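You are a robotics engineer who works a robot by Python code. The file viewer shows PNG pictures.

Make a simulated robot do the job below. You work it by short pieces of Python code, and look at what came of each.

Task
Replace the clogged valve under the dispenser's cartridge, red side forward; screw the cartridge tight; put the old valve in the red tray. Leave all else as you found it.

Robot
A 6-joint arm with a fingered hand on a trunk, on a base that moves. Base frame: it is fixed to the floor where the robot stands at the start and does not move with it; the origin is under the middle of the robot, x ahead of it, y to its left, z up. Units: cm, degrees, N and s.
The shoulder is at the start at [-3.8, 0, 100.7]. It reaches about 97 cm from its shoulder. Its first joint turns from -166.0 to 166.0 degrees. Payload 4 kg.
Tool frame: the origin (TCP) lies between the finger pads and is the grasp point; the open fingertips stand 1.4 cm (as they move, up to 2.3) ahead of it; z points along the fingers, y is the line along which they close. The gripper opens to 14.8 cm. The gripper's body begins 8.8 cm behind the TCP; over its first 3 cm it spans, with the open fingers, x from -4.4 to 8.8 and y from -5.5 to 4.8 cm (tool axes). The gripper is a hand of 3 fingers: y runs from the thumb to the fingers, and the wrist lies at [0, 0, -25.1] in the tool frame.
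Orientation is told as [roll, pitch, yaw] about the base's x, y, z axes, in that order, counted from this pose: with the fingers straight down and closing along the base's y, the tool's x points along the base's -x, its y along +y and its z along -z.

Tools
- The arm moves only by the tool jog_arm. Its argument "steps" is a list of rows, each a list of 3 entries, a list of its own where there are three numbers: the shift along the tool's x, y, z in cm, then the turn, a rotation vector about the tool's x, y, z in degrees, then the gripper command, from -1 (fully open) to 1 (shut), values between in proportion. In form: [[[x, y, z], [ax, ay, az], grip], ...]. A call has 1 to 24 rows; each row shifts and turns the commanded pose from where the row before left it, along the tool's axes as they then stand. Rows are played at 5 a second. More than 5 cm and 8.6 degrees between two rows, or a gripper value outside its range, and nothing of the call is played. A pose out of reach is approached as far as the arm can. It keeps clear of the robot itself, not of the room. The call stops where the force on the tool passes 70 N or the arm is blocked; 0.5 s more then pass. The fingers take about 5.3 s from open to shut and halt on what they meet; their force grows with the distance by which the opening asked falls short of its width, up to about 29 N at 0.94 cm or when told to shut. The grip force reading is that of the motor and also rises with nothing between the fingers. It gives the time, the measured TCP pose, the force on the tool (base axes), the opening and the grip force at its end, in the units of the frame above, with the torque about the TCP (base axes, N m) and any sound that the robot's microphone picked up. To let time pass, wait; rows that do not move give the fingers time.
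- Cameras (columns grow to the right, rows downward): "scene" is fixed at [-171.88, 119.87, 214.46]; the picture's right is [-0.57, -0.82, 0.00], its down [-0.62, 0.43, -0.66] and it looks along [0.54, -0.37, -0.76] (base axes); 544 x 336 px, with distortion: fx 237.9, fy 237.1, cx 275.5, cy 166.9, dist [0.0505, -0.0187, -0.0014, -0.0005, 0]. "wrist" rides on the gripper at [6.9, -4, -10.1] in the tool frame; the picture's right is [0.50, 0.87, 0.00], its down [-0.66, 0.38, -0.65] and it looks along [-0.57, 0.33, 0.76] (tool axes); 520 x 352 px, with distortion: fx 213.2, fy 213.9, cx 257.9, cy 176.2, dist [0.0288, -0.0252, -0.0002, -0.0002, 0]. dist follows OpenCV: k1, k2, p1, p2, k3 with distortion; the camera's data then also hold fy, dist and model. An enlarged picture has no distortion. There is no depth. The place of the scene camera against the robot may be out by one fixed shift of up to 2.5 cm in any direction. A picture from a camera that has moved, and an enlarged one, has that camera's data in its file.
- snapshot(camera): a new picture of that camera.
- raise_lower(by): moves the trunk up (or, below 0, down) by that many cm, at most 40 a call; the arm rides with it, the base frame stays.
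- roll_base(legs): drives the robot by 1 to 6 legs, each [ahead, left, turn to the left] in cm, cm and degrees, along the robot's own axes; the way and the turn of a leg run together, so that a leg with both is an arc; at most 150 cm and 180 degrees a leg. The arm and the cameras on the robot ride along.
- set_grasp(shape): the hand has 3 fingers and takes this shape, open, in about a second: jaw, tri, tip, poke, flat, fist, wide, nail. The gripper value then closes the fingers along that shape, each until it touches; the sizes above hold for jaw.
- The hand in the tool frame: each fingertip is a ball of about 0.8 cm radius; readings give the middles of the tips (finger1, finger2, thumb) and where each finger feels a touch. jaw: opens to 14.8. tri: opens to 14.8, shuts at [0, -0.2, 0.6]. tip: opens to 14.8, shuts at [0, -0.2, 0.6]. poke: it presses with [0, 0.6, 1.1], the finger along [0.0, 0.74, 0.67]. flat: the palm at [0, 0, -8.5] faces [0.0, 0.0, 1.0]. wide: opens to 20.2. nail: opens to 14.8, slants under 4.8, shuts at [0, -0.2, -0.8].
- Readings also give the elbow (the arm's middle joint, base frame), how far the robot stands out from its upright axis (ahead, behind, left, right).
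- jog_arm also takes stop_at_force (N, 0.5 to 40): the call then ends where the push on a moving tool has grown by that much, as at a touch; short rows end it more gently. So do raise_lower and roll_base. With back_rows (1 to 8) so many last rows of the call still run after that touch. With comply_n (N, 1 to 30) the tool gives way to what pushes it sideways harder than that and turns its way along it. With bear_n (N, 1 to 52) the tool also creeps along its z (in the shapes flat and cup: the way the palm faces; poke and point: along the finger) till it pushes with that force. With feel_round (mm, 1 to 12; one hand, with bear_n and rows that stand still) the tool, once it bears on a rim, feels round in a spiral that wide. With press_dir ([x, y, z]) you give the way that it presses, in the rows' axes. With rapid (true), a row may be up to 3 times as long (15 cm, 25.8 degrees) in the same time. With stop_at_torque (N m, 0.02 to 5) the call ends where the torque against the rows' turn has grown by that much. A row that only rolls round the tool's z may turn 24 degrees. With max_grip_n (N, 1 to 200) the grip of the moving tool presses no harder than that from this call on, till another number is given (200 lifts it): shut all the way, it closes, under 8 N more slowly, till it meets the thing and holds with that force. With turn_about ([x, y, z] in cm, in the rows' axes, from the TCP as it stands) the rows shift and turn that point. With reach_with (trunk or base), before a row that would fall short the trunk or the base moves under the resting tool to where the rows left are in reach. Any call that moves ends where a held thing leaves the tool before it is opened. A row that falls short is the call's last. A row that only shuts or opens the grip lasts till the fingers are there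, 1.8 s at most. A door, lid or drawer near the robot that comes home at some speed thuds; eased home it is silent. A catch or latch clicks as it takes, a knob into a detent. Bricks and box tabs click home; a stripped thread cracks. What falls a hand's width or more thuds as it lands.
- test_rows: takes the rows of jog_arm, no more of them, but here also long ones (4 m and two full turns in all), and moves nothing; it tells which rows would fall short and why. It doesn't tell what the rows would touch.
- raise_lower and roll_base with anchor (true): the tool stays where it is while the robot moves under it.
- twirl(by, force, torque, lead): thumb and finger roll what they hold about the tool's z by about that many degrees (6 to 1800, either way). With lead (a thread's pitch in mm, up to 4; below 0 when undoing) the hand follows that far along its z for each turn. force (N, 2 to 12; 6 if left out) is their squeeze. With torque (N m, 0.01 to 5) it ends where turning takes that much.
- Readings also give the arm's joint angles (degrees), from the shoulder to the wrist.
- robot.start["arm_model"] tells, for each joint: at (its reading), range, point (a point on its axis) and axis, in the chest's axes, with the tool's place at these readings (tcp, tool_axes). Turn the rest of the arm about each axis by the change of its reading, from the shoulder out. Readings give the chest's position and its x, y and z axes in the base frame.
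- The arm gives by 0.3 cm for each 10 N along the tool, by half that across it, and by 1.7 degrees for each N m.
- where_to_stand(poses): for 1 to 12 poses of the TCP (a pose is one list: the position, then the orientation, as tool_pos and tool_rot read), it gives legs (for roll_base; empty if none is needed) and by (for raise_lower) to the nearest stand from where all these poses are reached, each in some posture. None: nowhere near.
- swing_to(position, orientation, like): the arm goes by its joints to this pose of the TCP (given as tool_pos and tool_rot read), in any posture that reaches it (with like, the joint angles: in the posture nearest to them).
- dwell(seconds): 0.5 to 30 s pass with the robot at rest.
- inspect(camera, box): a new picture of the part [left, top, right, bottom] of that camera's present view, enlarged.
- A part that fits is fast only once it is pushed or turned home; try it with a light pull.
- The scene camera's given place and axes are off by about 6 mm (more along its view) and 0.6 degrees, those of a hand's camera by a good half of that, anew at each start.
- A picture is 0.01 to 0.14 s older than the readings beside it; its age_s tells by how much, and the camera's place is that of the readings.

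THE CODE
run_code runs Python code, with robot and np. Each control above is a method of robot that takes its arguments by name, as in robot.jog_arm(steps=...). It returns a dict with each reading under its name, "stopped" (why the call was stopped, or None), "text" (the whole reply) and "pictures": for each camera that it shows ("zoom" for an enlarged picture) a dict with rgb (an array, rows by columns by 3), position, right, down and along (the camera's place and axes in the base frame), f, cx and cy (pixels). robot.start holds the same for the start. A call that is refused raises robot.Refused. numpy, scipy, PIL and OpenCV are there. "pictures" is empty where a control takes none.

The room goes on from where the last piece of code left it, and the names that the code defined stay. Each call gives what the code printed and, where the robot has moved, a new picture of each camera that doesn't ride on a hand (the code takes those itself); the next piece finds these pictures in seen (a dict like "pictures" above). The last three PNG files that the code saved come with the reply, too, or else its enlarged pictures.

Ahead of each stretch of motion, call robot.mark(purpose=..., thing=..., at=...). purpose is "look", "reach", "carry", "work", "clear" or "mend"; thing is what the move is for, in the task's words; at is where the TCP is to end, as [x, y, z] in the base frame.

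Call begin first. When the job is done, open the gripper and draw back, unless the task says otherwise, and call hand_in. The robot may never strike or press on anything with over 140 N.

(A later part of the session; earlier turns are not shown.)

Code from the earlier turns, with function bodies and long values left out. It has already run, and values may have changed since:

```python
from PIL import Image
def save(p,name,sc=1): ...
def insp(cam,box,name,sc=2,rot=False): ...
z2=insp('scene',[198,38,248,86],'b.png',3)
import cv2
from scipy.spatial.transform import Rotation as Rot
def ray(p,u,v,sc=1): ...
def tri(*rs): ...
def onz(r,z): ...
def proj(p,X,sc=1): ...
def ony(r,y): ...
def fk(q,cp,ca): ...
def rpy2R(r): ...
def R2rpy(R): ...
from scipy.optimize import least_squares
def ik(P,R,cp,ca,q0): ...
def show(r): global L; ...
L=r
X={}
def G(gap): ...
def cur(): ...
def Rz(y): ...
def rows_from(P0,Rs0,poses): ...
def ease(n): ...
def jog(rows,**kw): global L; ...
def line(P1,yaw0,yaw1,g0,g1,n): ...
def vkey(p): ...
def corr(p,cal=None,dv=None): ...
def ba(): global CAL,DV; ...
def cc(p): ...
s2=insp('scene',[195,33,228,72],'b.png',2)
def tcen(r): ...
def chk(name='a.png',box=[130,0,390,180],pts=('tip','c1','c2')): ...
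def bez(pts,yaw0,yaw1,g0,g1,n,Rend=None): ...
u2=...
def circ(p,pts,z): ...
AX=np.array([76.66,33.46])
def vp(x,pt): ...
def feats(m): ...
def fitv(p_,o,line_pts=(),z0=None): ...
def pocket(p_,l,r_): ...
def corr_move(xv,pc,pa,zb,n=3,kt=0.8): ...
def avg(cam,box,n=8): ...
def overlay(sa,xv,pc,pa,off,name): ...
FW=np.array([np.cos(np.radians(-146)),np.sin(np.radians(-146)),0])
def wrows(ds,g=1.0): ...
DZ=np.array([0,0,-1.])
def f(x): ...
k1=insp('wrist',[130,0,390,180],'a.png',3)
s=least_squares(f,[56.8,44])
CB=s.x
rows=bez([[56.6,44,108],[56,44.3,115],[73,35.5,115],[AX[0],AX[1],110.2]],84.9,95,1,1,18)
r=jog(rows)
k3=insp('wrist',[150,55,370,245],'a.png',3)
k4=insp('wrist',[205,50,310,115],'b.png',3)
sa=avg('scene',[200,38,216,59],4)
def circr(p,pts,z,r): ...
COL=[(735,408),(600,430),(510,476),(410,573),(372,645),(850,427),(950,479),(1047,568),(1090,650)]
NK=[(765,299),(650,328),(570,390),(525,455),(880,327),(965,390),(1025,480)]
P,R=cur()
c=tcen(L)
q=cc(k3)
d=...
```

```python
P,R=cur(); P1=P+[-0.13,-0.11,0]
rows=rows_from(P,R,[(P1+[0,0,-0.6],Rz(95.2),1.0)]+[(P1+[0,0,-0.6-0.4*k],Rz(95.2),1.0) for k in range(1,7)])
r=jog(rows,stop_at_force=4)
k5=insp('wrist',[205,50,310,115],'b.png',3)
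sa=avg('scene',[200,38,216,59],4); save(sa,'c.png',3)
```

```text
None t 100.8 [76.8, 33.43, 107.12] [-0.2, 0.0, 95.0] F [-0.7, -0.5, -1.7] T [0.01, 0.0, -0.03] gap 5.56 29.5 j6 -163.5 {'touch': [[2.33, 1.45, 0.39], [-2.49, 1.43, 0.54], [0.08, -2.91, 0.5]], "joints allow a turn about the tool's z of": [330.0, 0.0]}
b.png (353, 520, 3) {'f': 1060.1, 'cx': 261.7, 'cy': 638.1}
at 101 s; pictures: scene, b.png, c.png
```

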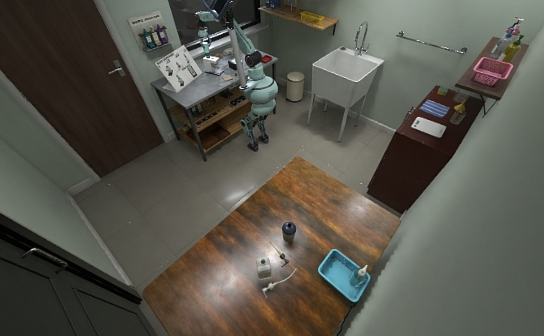

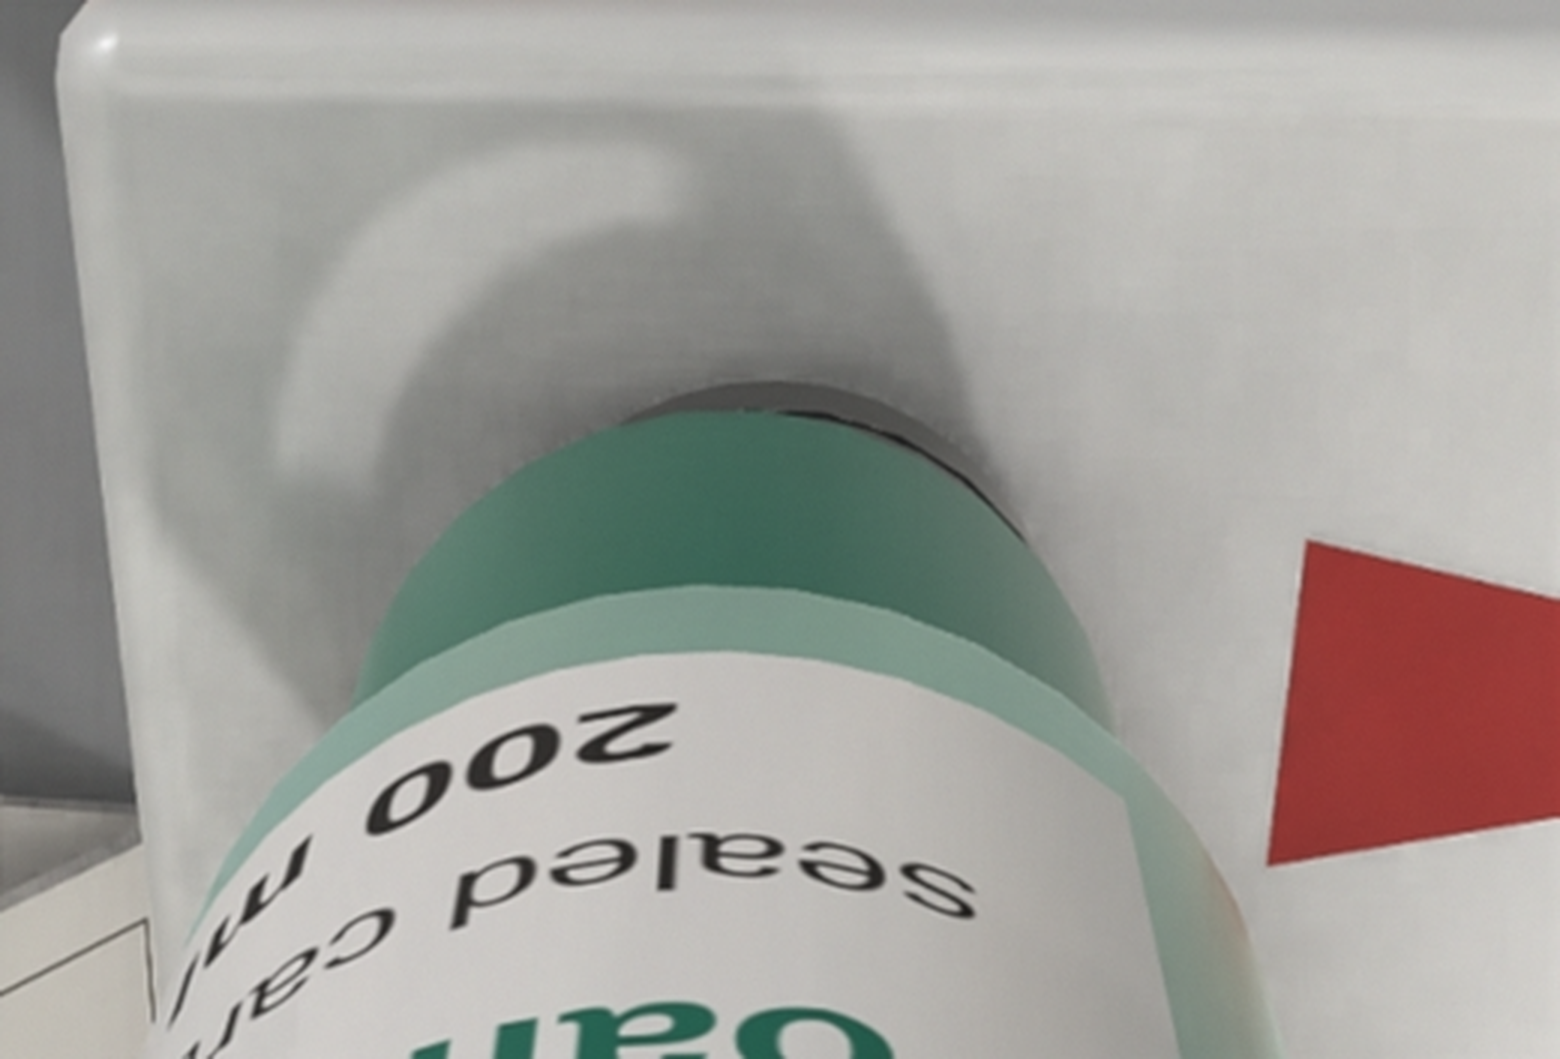

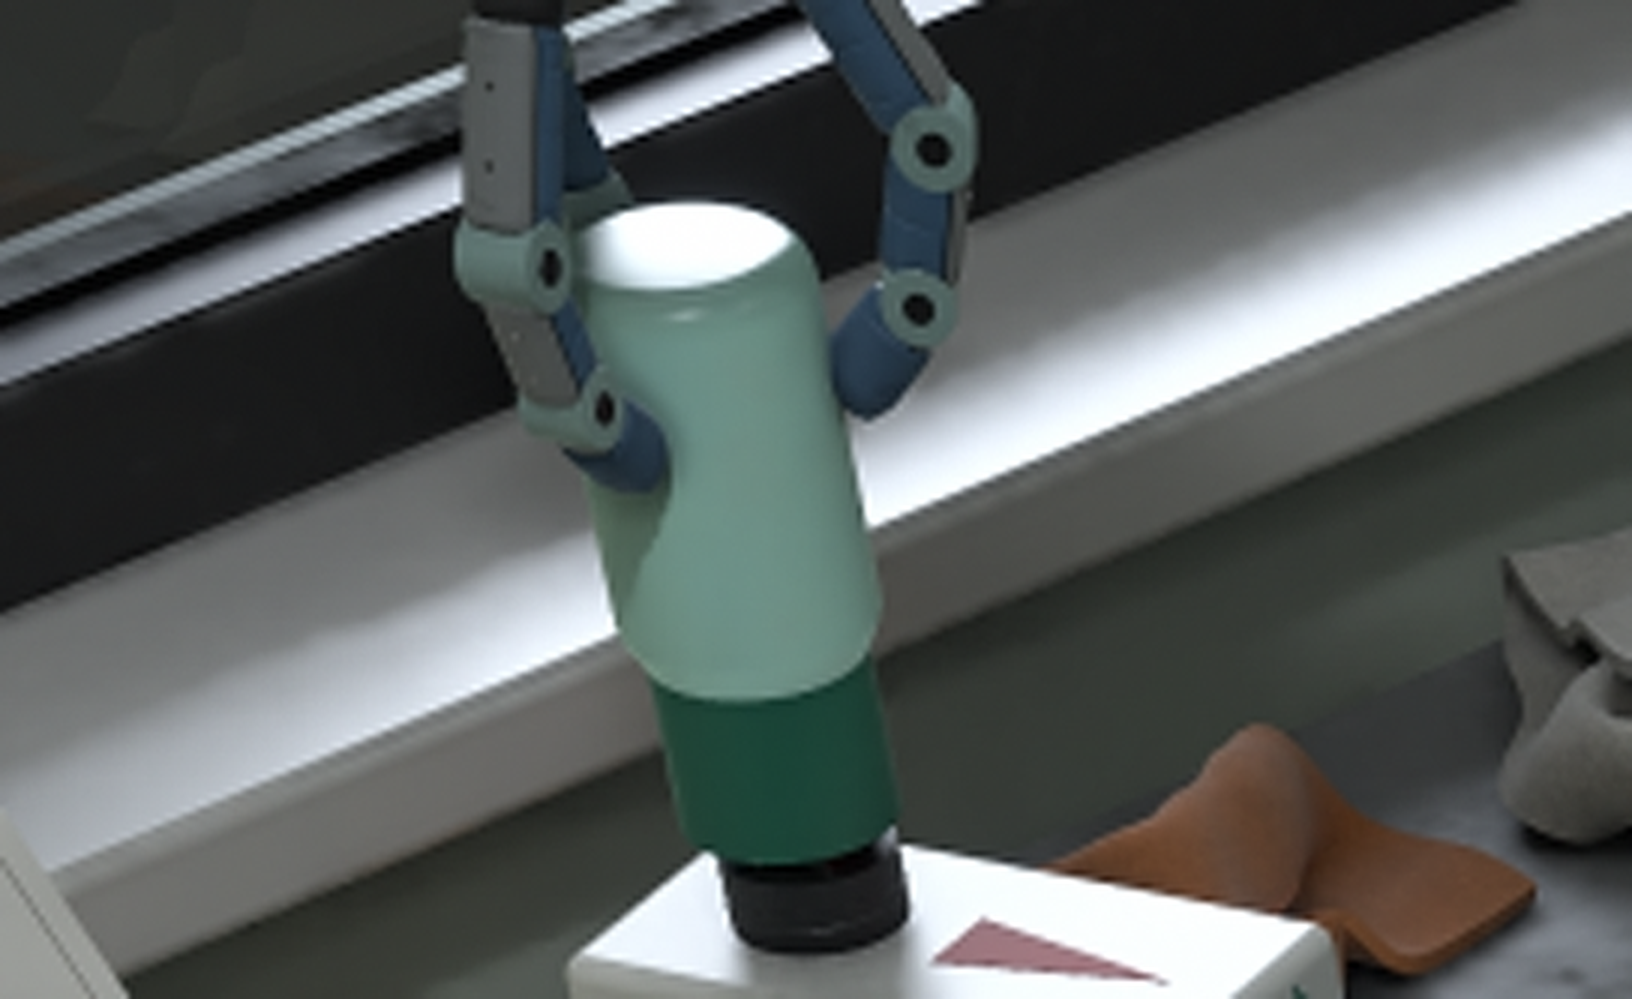

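```python
q=cc(k5)
cb=circr(q,COL,97.52,2.4)[0]
e=np.mean([onz(ray(q,*uv,3),95.43)-X[n] for n,uv in [('c2',(1307,539)),('c1',(1267,867))]],0); nk=np.array([76.64,33.46])+e[:2]
print(cb,nk,circr(q,[(775,380),(700,390),(625,420),(860,393),(930,425),(990,480)],95.43,2.0))
d=np.r_[nk-cb,0]; print(d, d@[0.33,0.94,0])
if np.linalg.norm(d)<0.35:
    r=jog(wrows([d+0.05*DZ,0.1*DZ]+[0.15*DZ]*11),stop_at_force=5)
    k6=insp('wrist',[205,50,310,115],'b.png',3)
    sa=avg('scene',[200,38,216,59],4); save(sa,'c.png',3)
```

```text
[76.8  33.63] [76.59 33.52] (array([76.59, 33.51]), np.float64(0.00983511709976126))
[-0.21 -0.12  0.  ] -0.17810639235288803
stopped in row 13: the force on the tool changed by as much as was asked; the commanded pose now lies on the row's line, as far along as the tool got t 103.9 [76.46, 33.37, 105.69] [-0.2, 0.0, 95.2] F [2.4, 2.0, -1.9] T [-0.06, 0.04, 0.03] gap 5.56 29.4 j6 -163.6 {'touch': [[2.31, 1.39, 0.41], [-2.47, 1.33, 0.44], [0.05, -2.98, 0.57]], "joints allow a turn about the tool's z of": [330.0, 0.0], 'stopped in row 13': "the force on the tool changed by as much as was asked; the commanded pose now lies on the row's line, as far along as the tool got"}
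b.png (353, 520, 3) {'f': 1060.1, 'cx': 261.7, 'cy': 638.1}
at 104 s; pictures: scene, b.png, c.png
```

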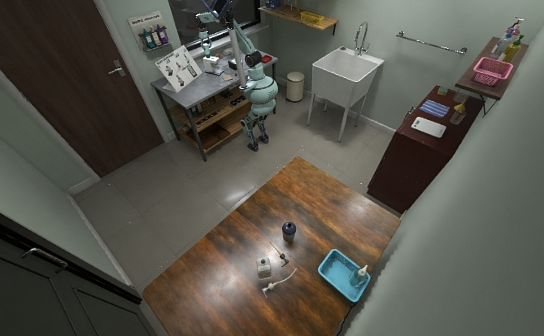

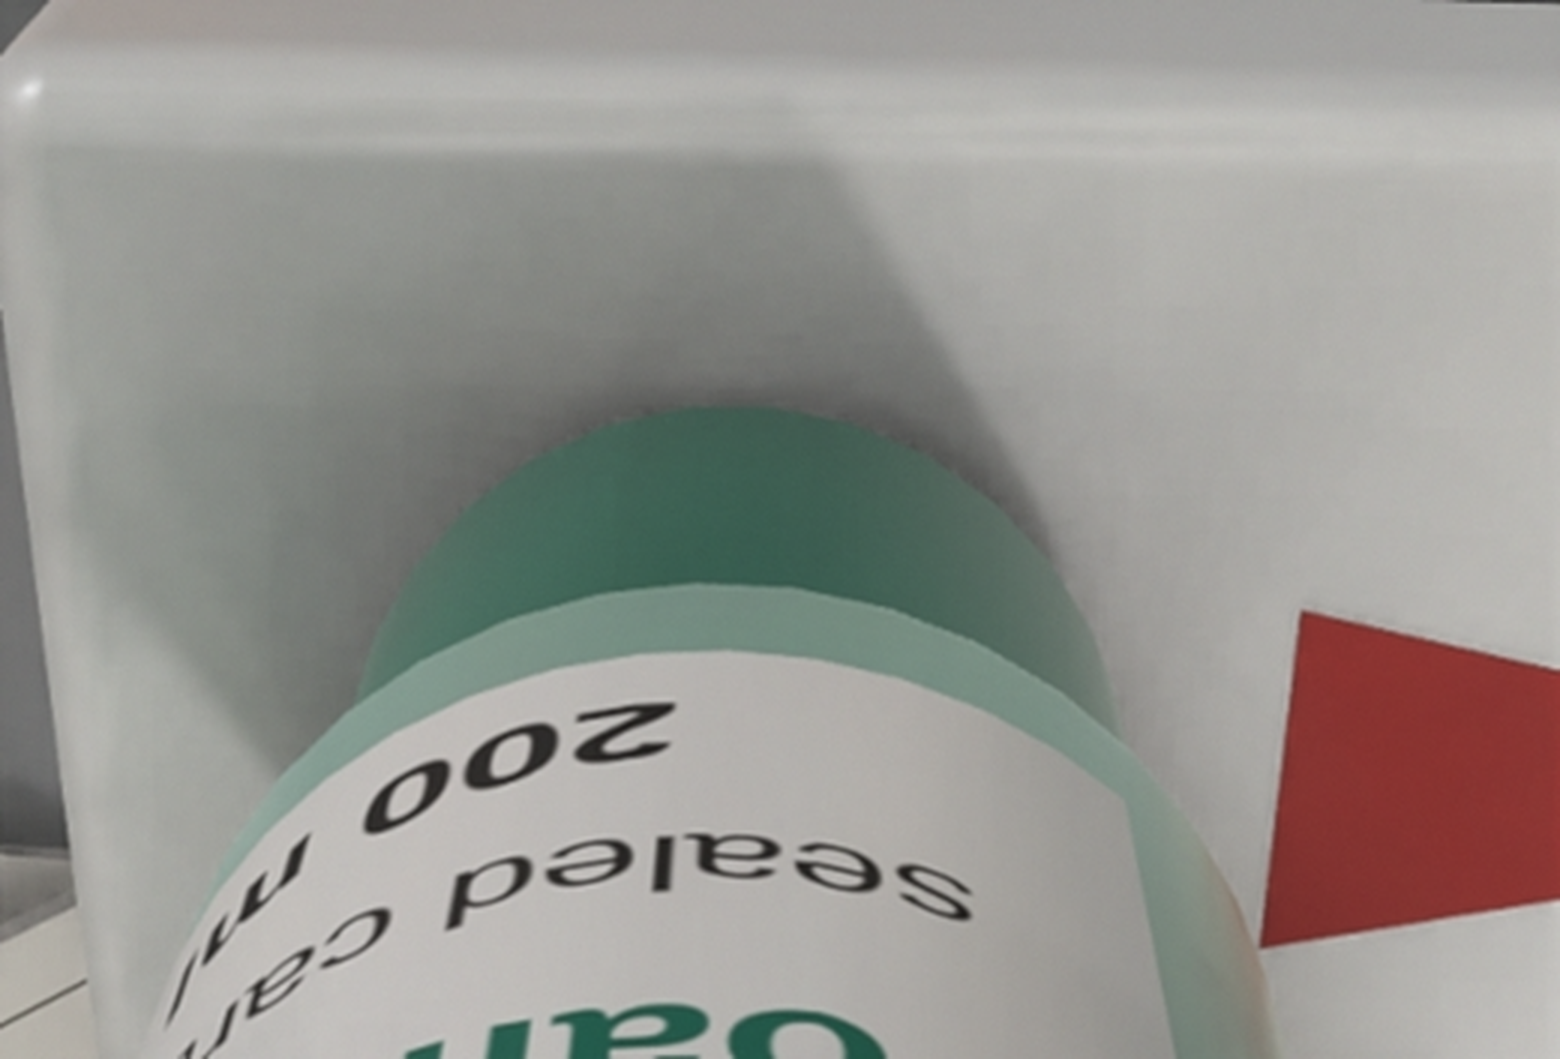

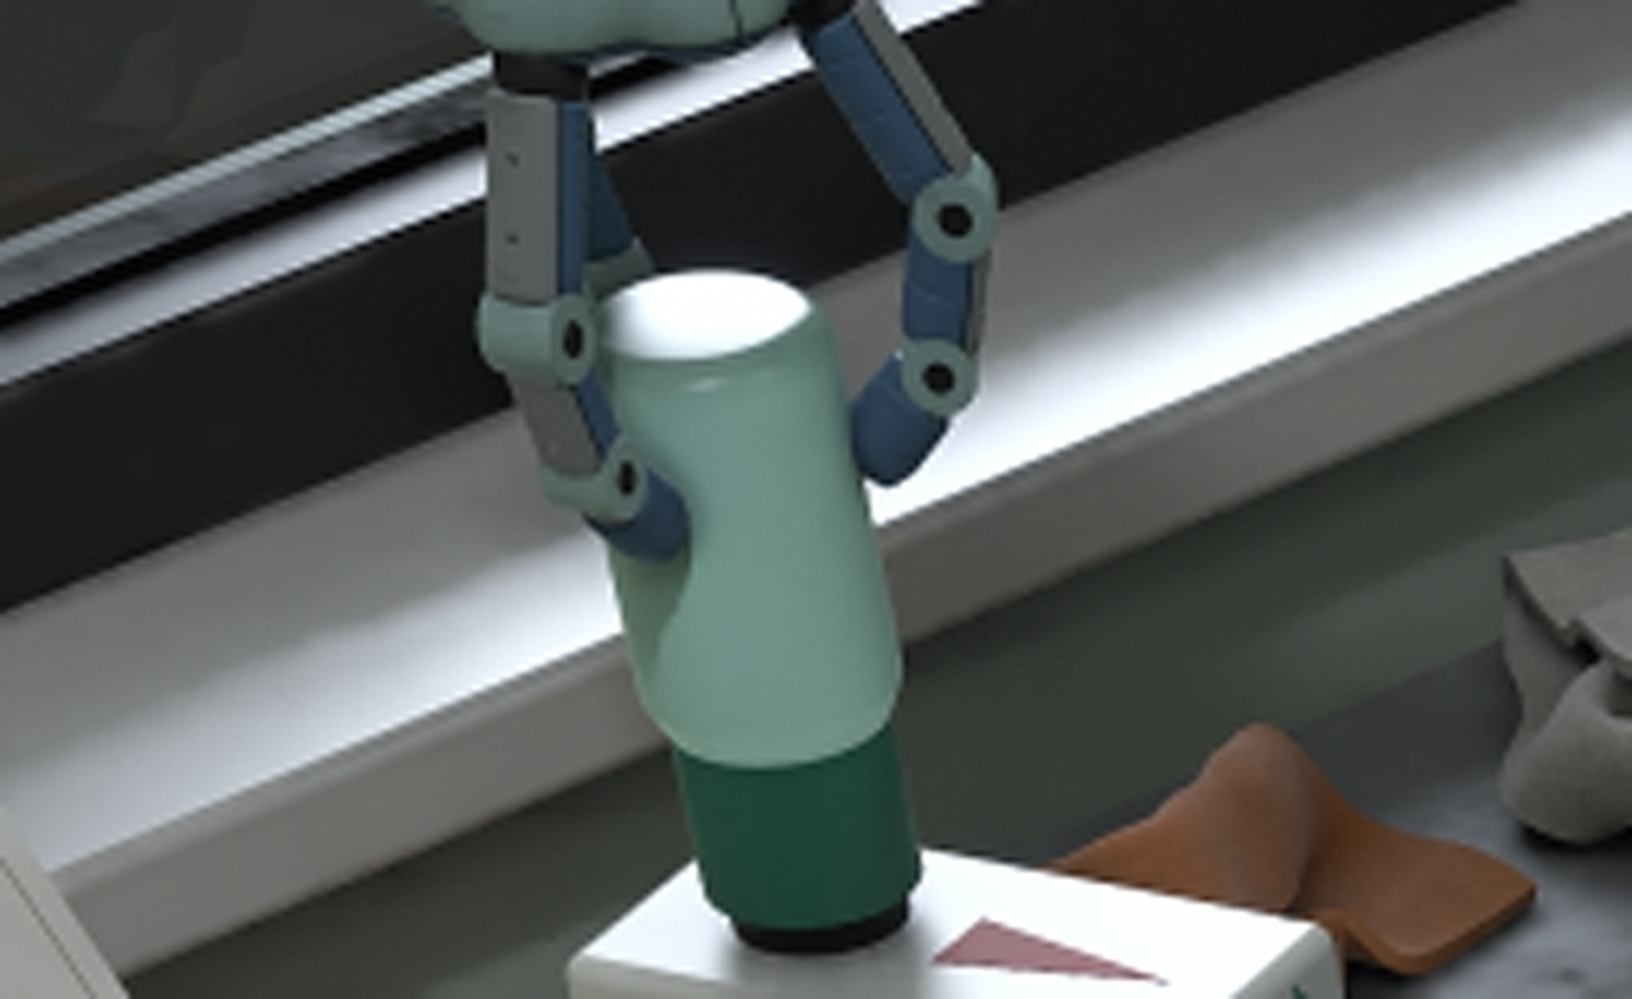

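```python
robot.mark(purpose='work',thing="dispenser's cartridge",at=[76.66,33.46,105.0])
TA=[-0.1,-0.07,0]; SC=0
first=wrows([[0.07,0.05,-0.12]])
r=jog(first+[[[0,0,0.012],[0,0,11],1.0]]*6,turn_about=TA,stop_at_torque=0.35,bear_n=3); SC+=66
if not r['stopped'] and np.linalg.norm(r['wrist_force'])<9:
    r=jog([[[0,0,0.016],[0,0,16.2],1.0]]*16,turn_about=TA,stop_at_torque=0.35,bear_n=3); SC+=259
sa=avg('scene',[200,38,216,59],4); save(sa,'c.png',3)
k6=insp('wrist',[150,55,370,245],'a.png',2)
```

```text
None t 105.7 [76.53, 33.48, 105.66] [-0.2, -0.1, 29.4] F [0.4, 1.5, -0.7] T [0.01, 0.05, 0.01] gap 5.56 28.9 j6 -97.5 {'touch': [[2.32, 1.38, 0.44], [-2.48, 1.49, 0.53], [-0.04, -2.87, 0.52]], "joints allow a turn about the tool's z of": [270.0, -70.0]}
None t 109.4 [76.73, 33.22, 105.36] [-0.3, 0.4, 129.8] F [1.6, 2.0, -0.6] T [-0.01, 0.03, 0.06] gap 5.58 28.8 j6 162.0 {'touch': [[2.39, 1.3, 0.45], [-2.44, 1.46, 0.46], [0.0, -2.87, 0.47]], "joints allow a turn about the tool's z of": [10.0, -330.0]}
a.png (353, 520, 3) {'f': 399.4, 'cx': 256.0, 'cy': 224.8}
at 109 s; pictures: scene, c.png, a.png
```

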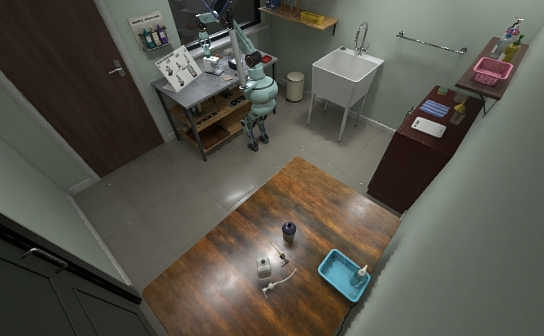

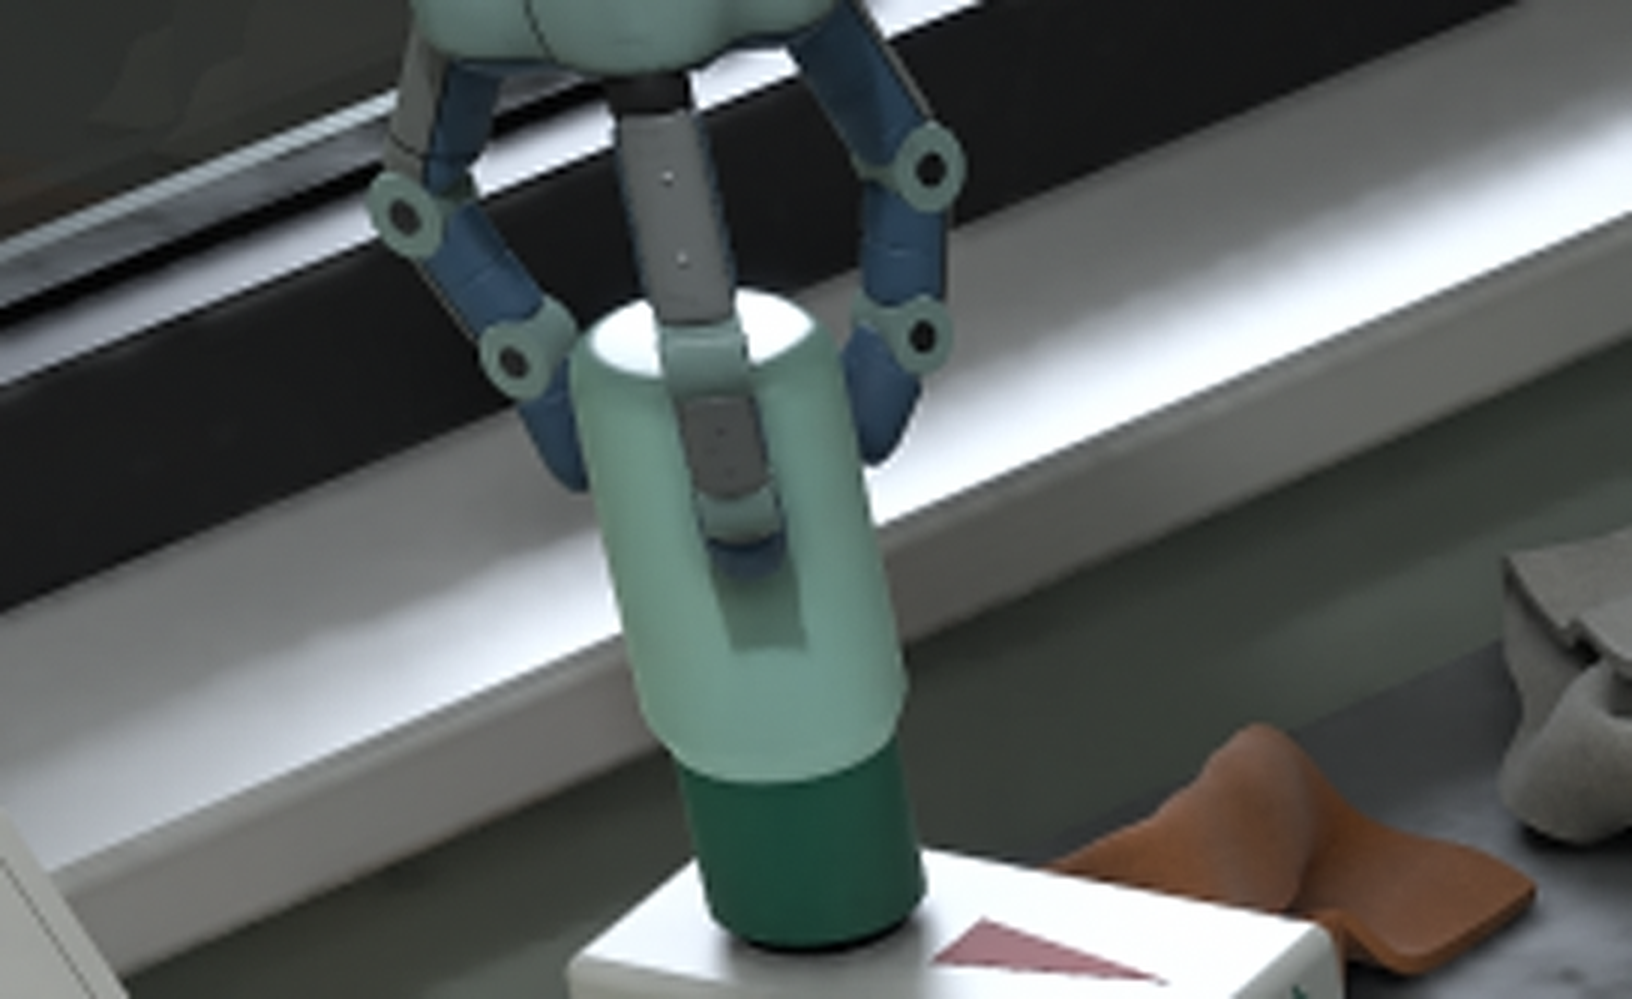

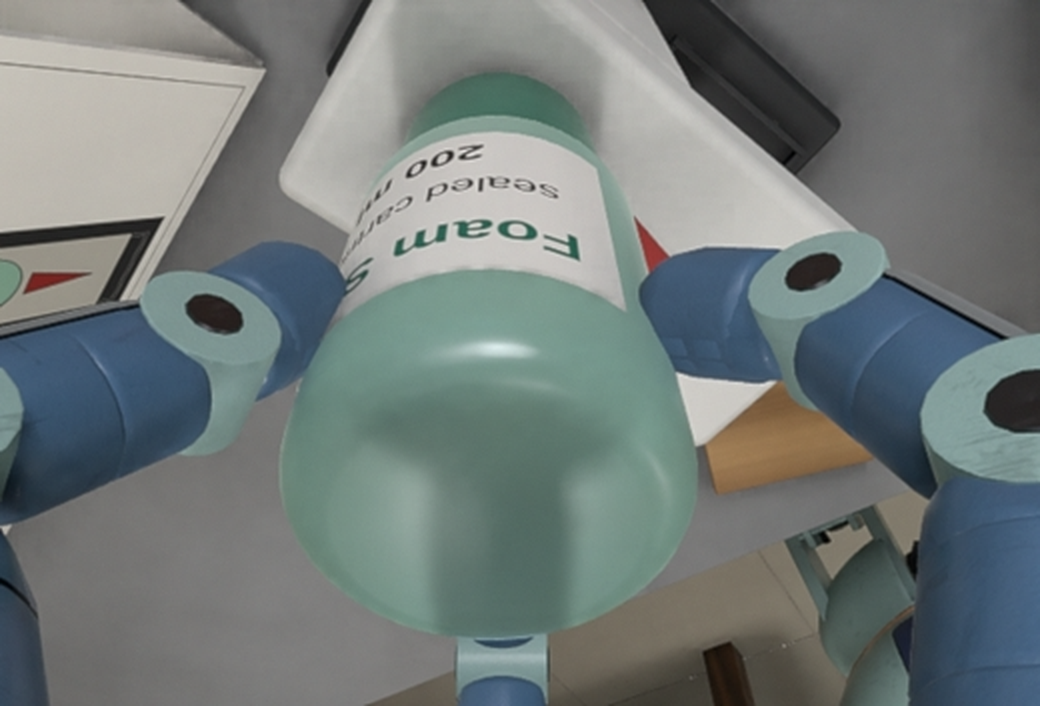

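```python
def regrip(y0,y1,z,n=16):
    rows=[[[0,0,0],[0,0,0],G(7.4)]]+line([76.67,33.47,z],y0,y1,G(7.4),G(7.4),n)+[[[0,0,0],[0,0,0],G(6.2)],[[0,0,0],[0,0,0],1.0],[[0,0,0],[0,0,0],1.0]]
    r=jog(rows); c=tcen(r); P,R=cur(); print(c,P+R@[c[0],c[1],0]); return [float(c[0]),float(c[1]),0]
TA=regrip(-230.2,95,105.3)
r=jog([[[0,0,0.016],[0,0,16],1.0]]*17,turn_about=TA,stop_at_torque=0.25); SC+=272
if not r['stopped']:
    r=jog([[[0,0,0.008],[0,0,7.7],1.0]]*7,turn_about=TA,stop_at_torque=0.3); SC+=54
sa=avg('scene',[200,38,216,59],4); save(sa,'c.png',3)
s3=insp('scene',[195,33,228,72],'b.png',2)
```

```text
None t 115.2 [76.53, 33.61, 105.12] [0.0, -0.1, 95.0] F [0.2, -1.3, -0.6] T [-0.01, -0.05, -0.03] gap 5.53 29.1 j6 -163.3 {'mean force': [0.53, -0.72, -0.25], 'touch': [[2.52, 1.43, 0.42], [-2.3, 1.39, 0.37], [-0.03, -3.08, 0.48]], "joints allow a turn about the tool's z of": [330.0, 0.0]}
[ 0.12 -0.19  2.89] [ 76.73  33.5  105.12]
None t 118.9 [76.66, 33.35, 104.79] [-0.1, 0.0, -176.8] F [-0.9, 1.8, 0.4] T [0.03, -0.01, 0.04] gap 5.53 28.9 j6 108.3 {'touch': [[2.48, 1.46, 0.44], [-2.3, 1.44, 0.45], [-0.05, -2.99, 0.54]], "joints allow a turn about the tool's z of": [60.0, -280.0]}
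None t 120.7 [76.53, 33.34, 104.9] [-0.1, 0.1, 129.0] F [-0.2, 0.3, 0.0] T [0.02, 0.05, 0.01] gap 5.53 29.2 j6 162.6 {'touch': [[2.48, 1.38, 0.46], [-2.26, 1.39, 0.43], [-0.03, -3.0, 0.53]], "joints allow a turn about the tool's z of": [10.0, -330.0]}
b.png (333, 544, 3) {'f': 2077.4, 'cx': 822.3, 'cy': 1152.3}
at 121 s; pictures: scene, c.png, b.png
```

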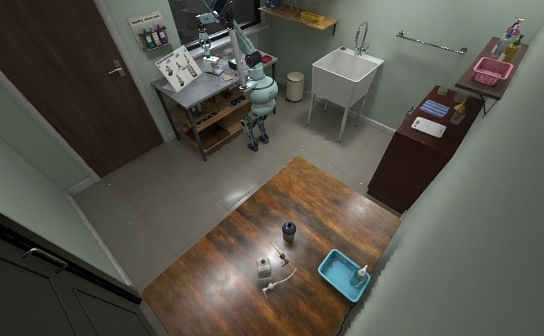

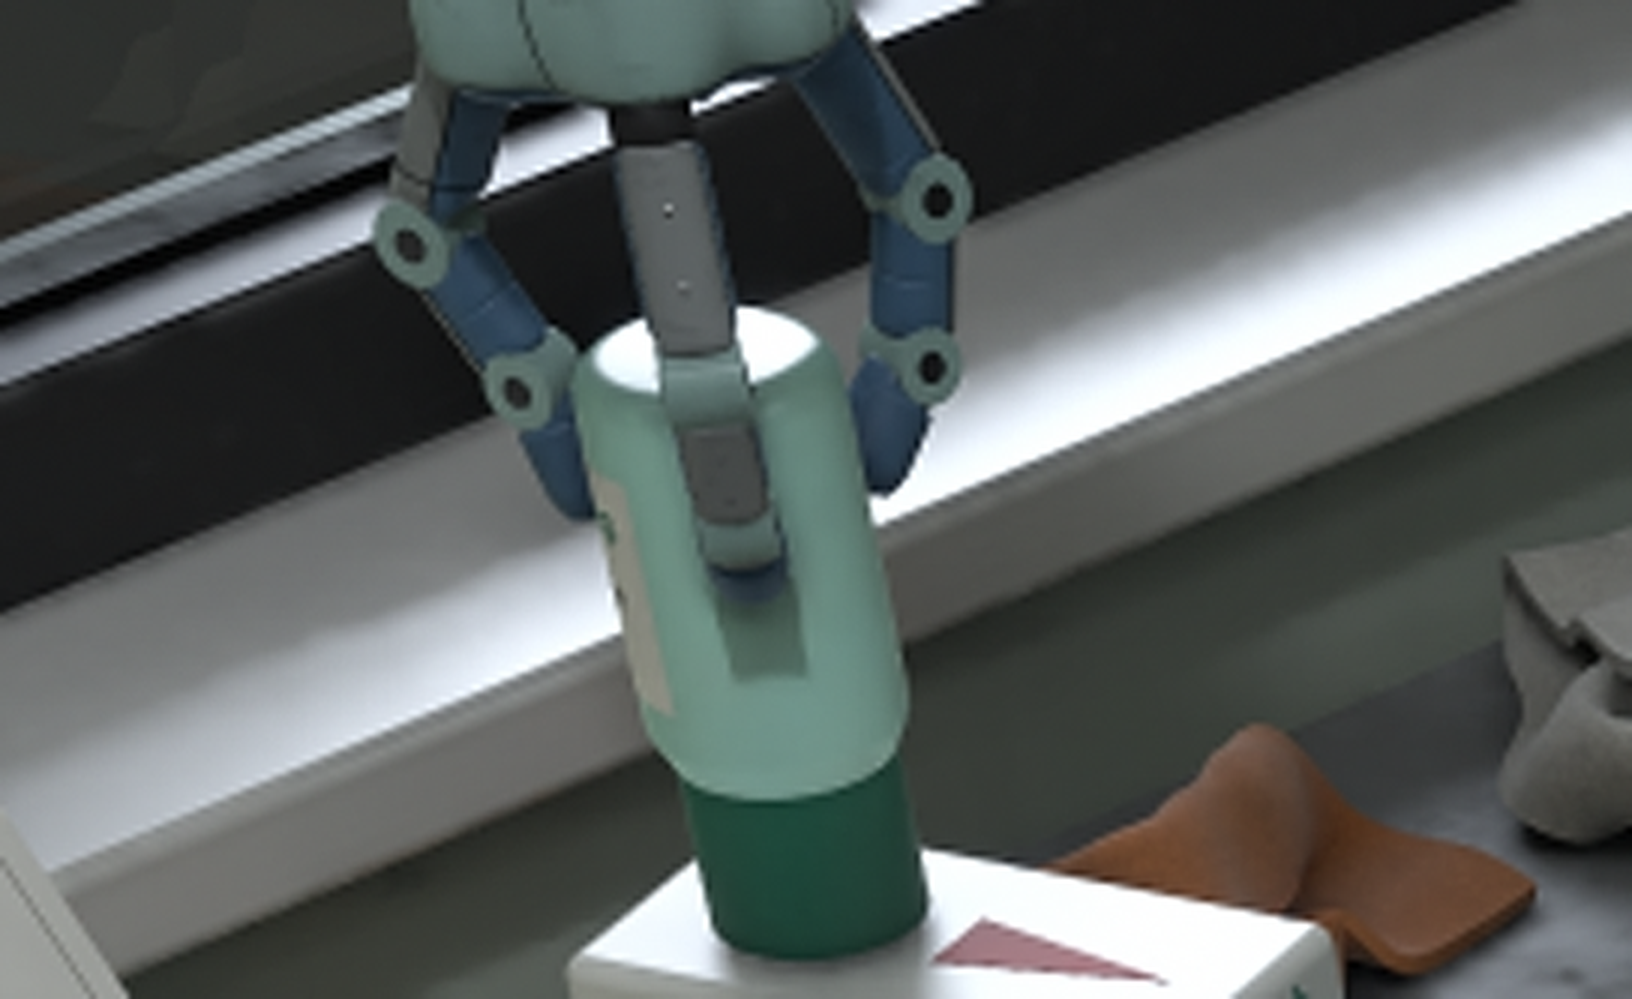

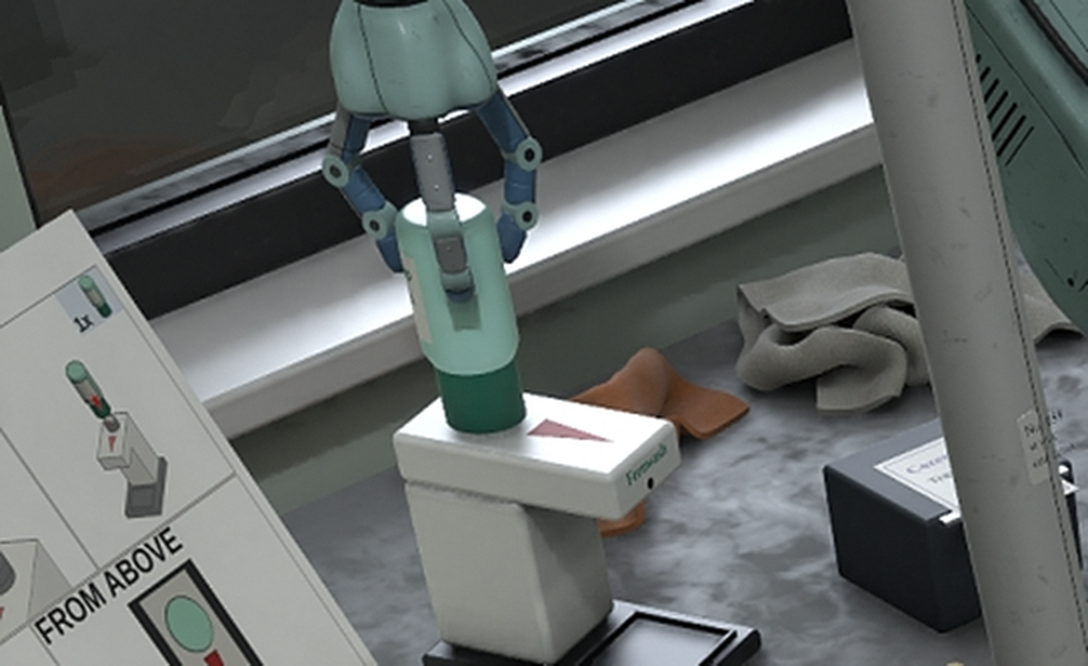

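```python
TA=regrip(-231,0,104.9,12)
y_start=L['tool_rot'][2]
r=jog([[[0,0,0.005],[0,0,5],1.0]]*24,turn_about=TA,stop_at_torque=0.25); print(r['text'])
s3=insp('scene',[195,33,228,72],'b.png',2)
k7=insp('wrist',[150,55,370,245],'a.png',2)
```

```text
None t 125.8 [76.7, 33.56, 104.64] [0.2, 0.5, 0.4] F [0.2, -0.3, 0.3] T [0.01, -0.03, 0.01] gap 5.42 28.6 j6 -68.8 {'mean force': [-0.49, -0.51, 0.31], 'touch': [[2.32, 1.4, 0.43], [-2.42, 1.47, 0.5], [-0.03, -2.88, 0.5]], "joints allow a turn about the tool's z of": [240.0, -100.0]}
[-0.07 -0.07  2.81] [ 76.77  33.49 104.64]
stopped in row 16: the torque grew by the amount asked; the commanded pose is now the measured one t 130.2 [76.8, 33.55, 104.67] [0.0, 0.4, -73.2] F [-1.1, 0.1, 0.1] T [0.01, -0.02, 0.08] gap 5.43 29.2 j6 4.6 {'touch': [[2.51, 1.32, 0.46], [-2.44, 1.3, 0.55], [-0.01, -3.05, 0.5]], "joints allow a turn about the tool's z of": [160.0, -170.0], 'stopped in row 16': 'the torque grew by the amount asked; the commanded pose is now the measured one'}
clock: 130.2
tool_pos: [76.8, 33.55, 104.67]
tool_rot: [0.0, 0.4, -73.2]
wrist_force: [-1.1, 0.1, 0.1]
wrist_torque: [0.01, -0.02, 0.08]
finger_gap: 5.43
finger_force: 29.2
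shape: jaw
fingertips: [[2.83, 1.51, 0.5], [-2.77, 1.61, 0.49], [-0.07, -3.5, 0.52]]
touch: [[2.51, 1.32, 0.46], [-2.44, 1.3, 0.55], [-0.01, -3.05, 0.5]]
joint angles: [-8.3, 32.4, 0.0, 66.2, -0.9, 73.0, 4.6]
elbow: [45.06, 21.03, 135.93]
joints allow a turn about the tool's z of: [160.0, -170.0]
trunk travel left (down, up): [-25.6, 6.1]
robot x, y, heading: [22.16, 12.3, 13.4]
stands out: [62.9, 29.0, 36.4, 26.0]
chest position: [16.45, 10.92, 110.96]
chest axes: [[0.9631, 0.2234, -0.15], [-0.2259, 0.9741, -0.0002], [0.1461, 0.034, 0.9887]]
stopped in row 16: the torque grew by the amount asked; the commanded pose is now the measured one
b.png (333, 544, 3) {'f': 2077.4, 'cx': 822.3, 'cy': 1152.3}
a.png (353, 520, 3) {'f': 399.4, 'cx': 256.0, 'cy': 224.8}
at 130 s; pictures: scene, b.png, a.png
```

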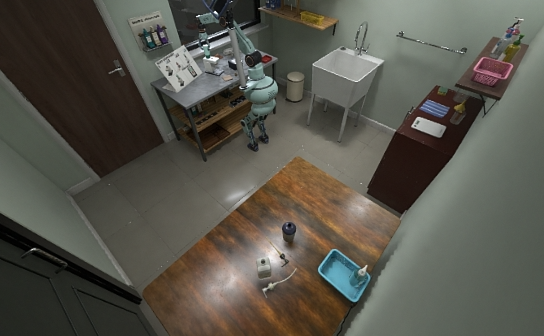

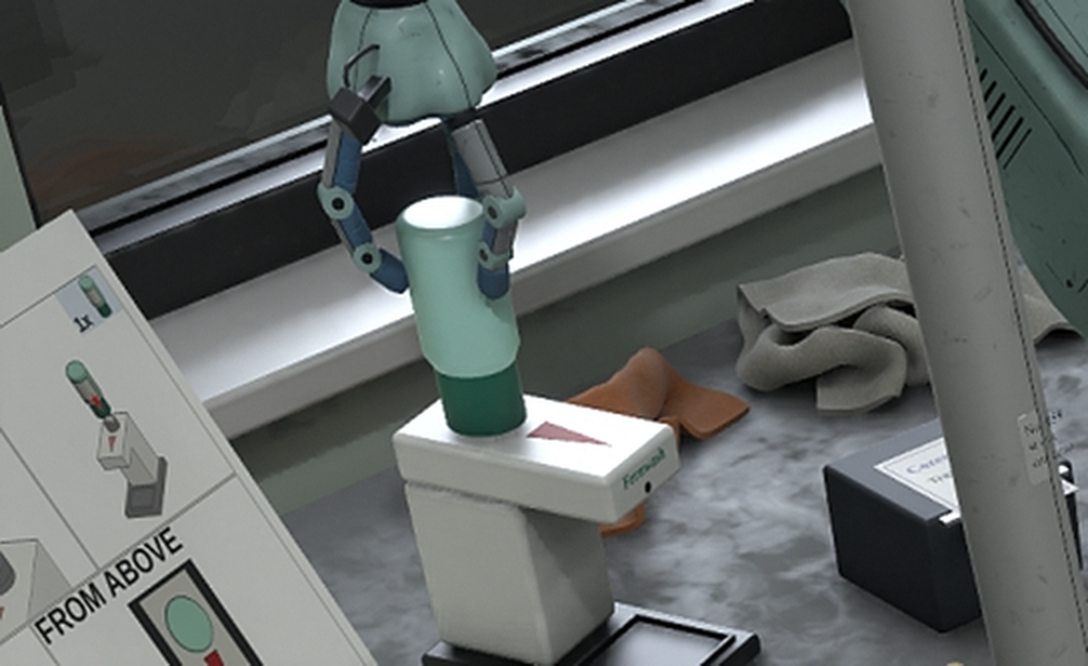

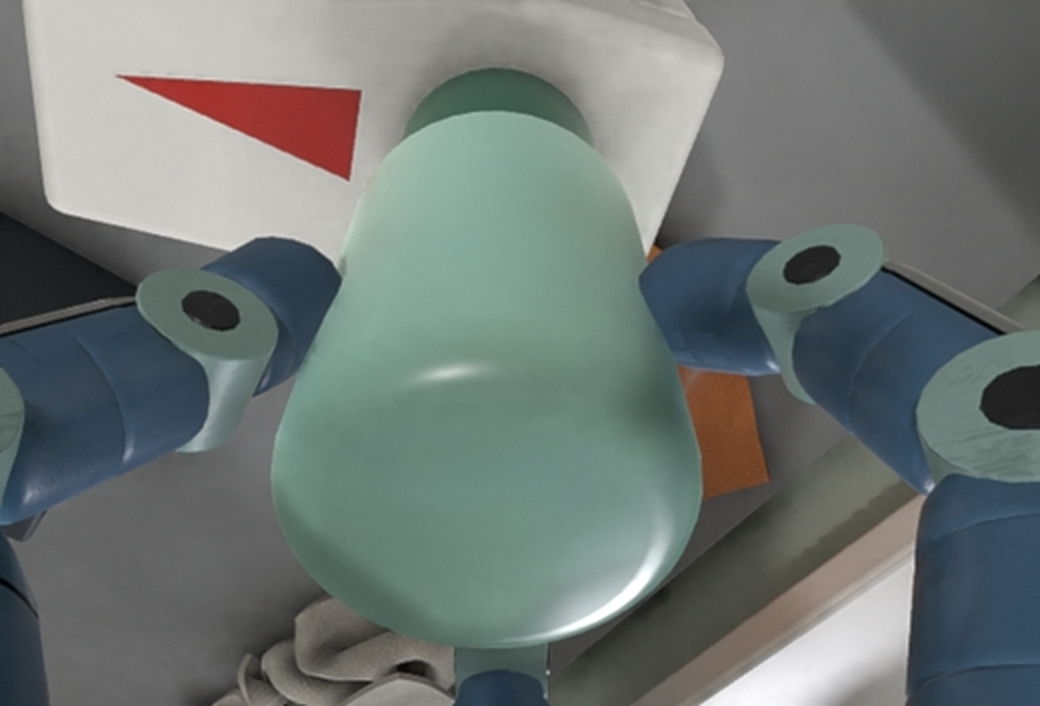

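```python
q=cc(k7); A=[onz(ray(q,*uv,2),95.43) for uv in [(114,75),(361,90),(349,182)]]; d=A[0]-(A[1]+A[2])/2; print(A,np.degrees(np.arctan2(d[1],d[0])), 'axis',A[0]-d/np.linalg.norm(d)*9.01)
from scipy.ndimage import map_coordinates,gaussian_filter
def shift(pa,pb,box):
    a=gaussian_filter(np.asarray(pa['rgb'],float).mean(2),.6); b=gaussian_filter(np.asarray(pb['rgb'],float).mean(2),.6)
    yy,xx=np.mgrid[box[1]:box[3],box[0]:box[2]]
    f=lambda x:(x[2]*map_coordinates(b,[yy+x[1],xx+x[0]],order=3)+x[3]-a[yy,xx]).ravel()
    return least_squares(f,[0.01,0.01,1,0],diff_step=None).x
now2=avg('scene',[195,33,228,72],6); nowz=avg('scene',[198,38,248,86],6)
np.set_printoptions(precision=3)
print('s2',shift(s2,now2,[222,180,258,196]),'bg',shift(s2,now2,[380,130,450,200]))
print('z2',shift(z2,nowz,[152,112,180,125]),'bg',shift(z2,nowz,[275,70,370,130]))
print('px per cm',proj(s2,[76.6,33.5,99])-proj(s2,[76.6,33.5,100]),proj(z2,[76.6,33.5,99])-proj(z2,[76.6,33.5,100]))
im=np.hstack([np.asarray(s2['rgb'])[90:240,180:350],now2['rgb'][90:240,180:350]]).astype('uint8'); Image.fromarray(im).resize((1700,750),Image.LANCZOS).save('a.png')
```

```text
[array([68.97, 28.74, 95.43]), array([73.01, 32.59, 95.43]), array([74.2 , 30.7 , 95.43])] -147.95069108708867 axis [76.6  33.52 95.43]
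s2 [ 0.182  0.673  1.001 -0.323] bg [-0.007 -0.007  1.001 -0.379]
z2 [0.18  0.65  0.937 3.921] bg [-0.297 -0.024  0.862 16.82 ]
px per cm [1.704 8.224] [1.379 6.656]
at 130 s; pictures: a.png
```

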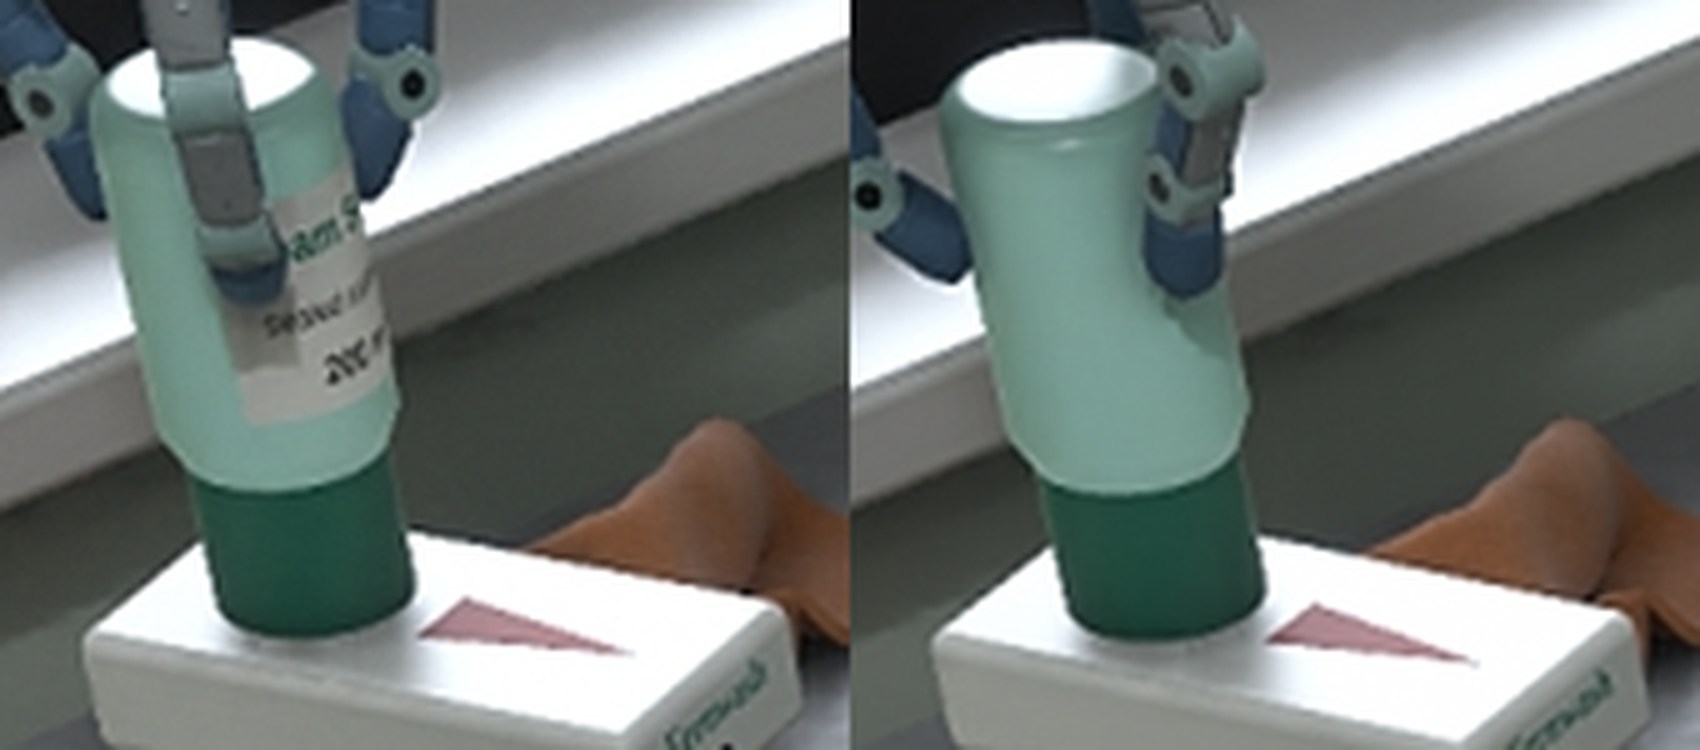

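```python
def heading():
    p_=robot.inspect(camera='wrist',box=[150,30,290,130])['pictures']['zoom']; im=np.asarray(p_['rgb'],float)
    m=((im[...,0]>1.6*im[...,1])&(im[...,0]>1.6*im[...,2])&(abs(im[...,1]-im[...,2])<18)&(im[...,0]>70)).astype('uint8')
    n,lab,st,_=cv2.connectedComponentsWithStats(m); k=1+np.argmax(st[1:,4]); vv,uu=np.nonzero(lab==k); q=cc(p_)
    Q=np.array([onz(ray(q,u,v,1),95.43)[:2] for u,v in zip(uu,vv)]); c=Q.mean(0); w,V=np.linalg.eigh(np.cov((Q-c).T)); d=V[:,1]*np.sign(V[:,1]@FW[:2])
    return round(float(np.degrees(np.arctan2(d[1],d[0]))),2),c
h0=heading(); print(h0)
r=jog([[[0,0,0.12],[0,0,0.5],1.0]]*4,turn_about=TA,stop_at_force=18); print(r['fingertips'],heading())
for k in range(6):
    if r['wrist_torque'][2]>0.42 or abs(heading()[0]-h0[0])>1.2: break
    r=jog([[[0,0,0.001],[0,0,0.9],1.0]]*2,turn_about=TA); print(r['fingertips'],heading())
print(r['text'])
```

```text
(-147.27, array([72.013, 30.681]))
None t 131.3 [76.69, 33.39, 104.62] [0.0, 0.6, -75.0] F [0.1, -0.5, 10.0] T [-0.02, 0.1, 0.35] gap 5.43 28.8 j6 6.3 {'touch': [[2.59, 1.16, 0.52], [-2.29, 1.36, 0.47], [0.05, -2.99, 0.55]], "joints allow a turn about the tool's z of": [160.0, -180.0]}
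[[2.83, 1.51, 0.5], [-2.73, 1.57, 0.39], [-0.07, -3.5, 0.52]] (-147.12, array([71.783, 30.735]))
None t 132.0 [76.71, 33.37, 104.62] [0.0, 0.3, -76.1] F [1.3, -0.1, 10.4] T [0.01, 0.07, 0.62] gap 5.41 29.0 j6 7.8 {'touch': [[2.54, 1.17, 0.44], [-2.28, 1.42, 0.37], [-0.11, -3.11, 0.53]], "joints allow a turn about the tool's z of": [160.0, -180.0]}
[[3.02, 1.4, 0.48], [-2.63, 1.71, 0.37], [-0.07, -3.5, 0.52]] (-147.31, array([72.01 , 30.585]))
clock: 132.0
tool_pos: [76.71, 33.37, 104.62]
tool_rot: [0.0, 0.3, -76.1]
wrist_force: [1.3, -0.1, 10.4]
wrist_torque: [0.01, 0.07, 0.62]
finger_gap: 5.41
finger_force: 29.0
shape: jaw
fingertips: [[3.02, 1.4, 0.48], [-2.63, 1.71, 0.37], [-0.07, -3.5, 0.52]]
touch: [[2.54, 1.17, 0.44], [-2.28, 1.42, 0.37], [-0.11, -3.11, 0.53]]
joint angles: [-8.3, 32.4, 0.0, 66.3, -1.0, 72.7, 7.8]
elbow: [45.06, 21.03, 135.93]
joints allow a turn about the tool's z of: [160.0, -180.0]
trunk travel left (down, up): [-25.6, 6.1]
robot x, y, heading: [22.16, 12.29, 13.4]
stands out: [62.8, 29.0, 36.3, 26.0]
chest position: [16.36, 10.79, 110.92]
chest axes: [[0.9632, 0.2233, -0.1494], [-0.2258, 0.9742, 0.0001], [0.1456, 0.0336, 0.9888]]
at 132 s; pictures: scene, 221_zoom.png, 222_zoom.png, 224_zoom.png
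```

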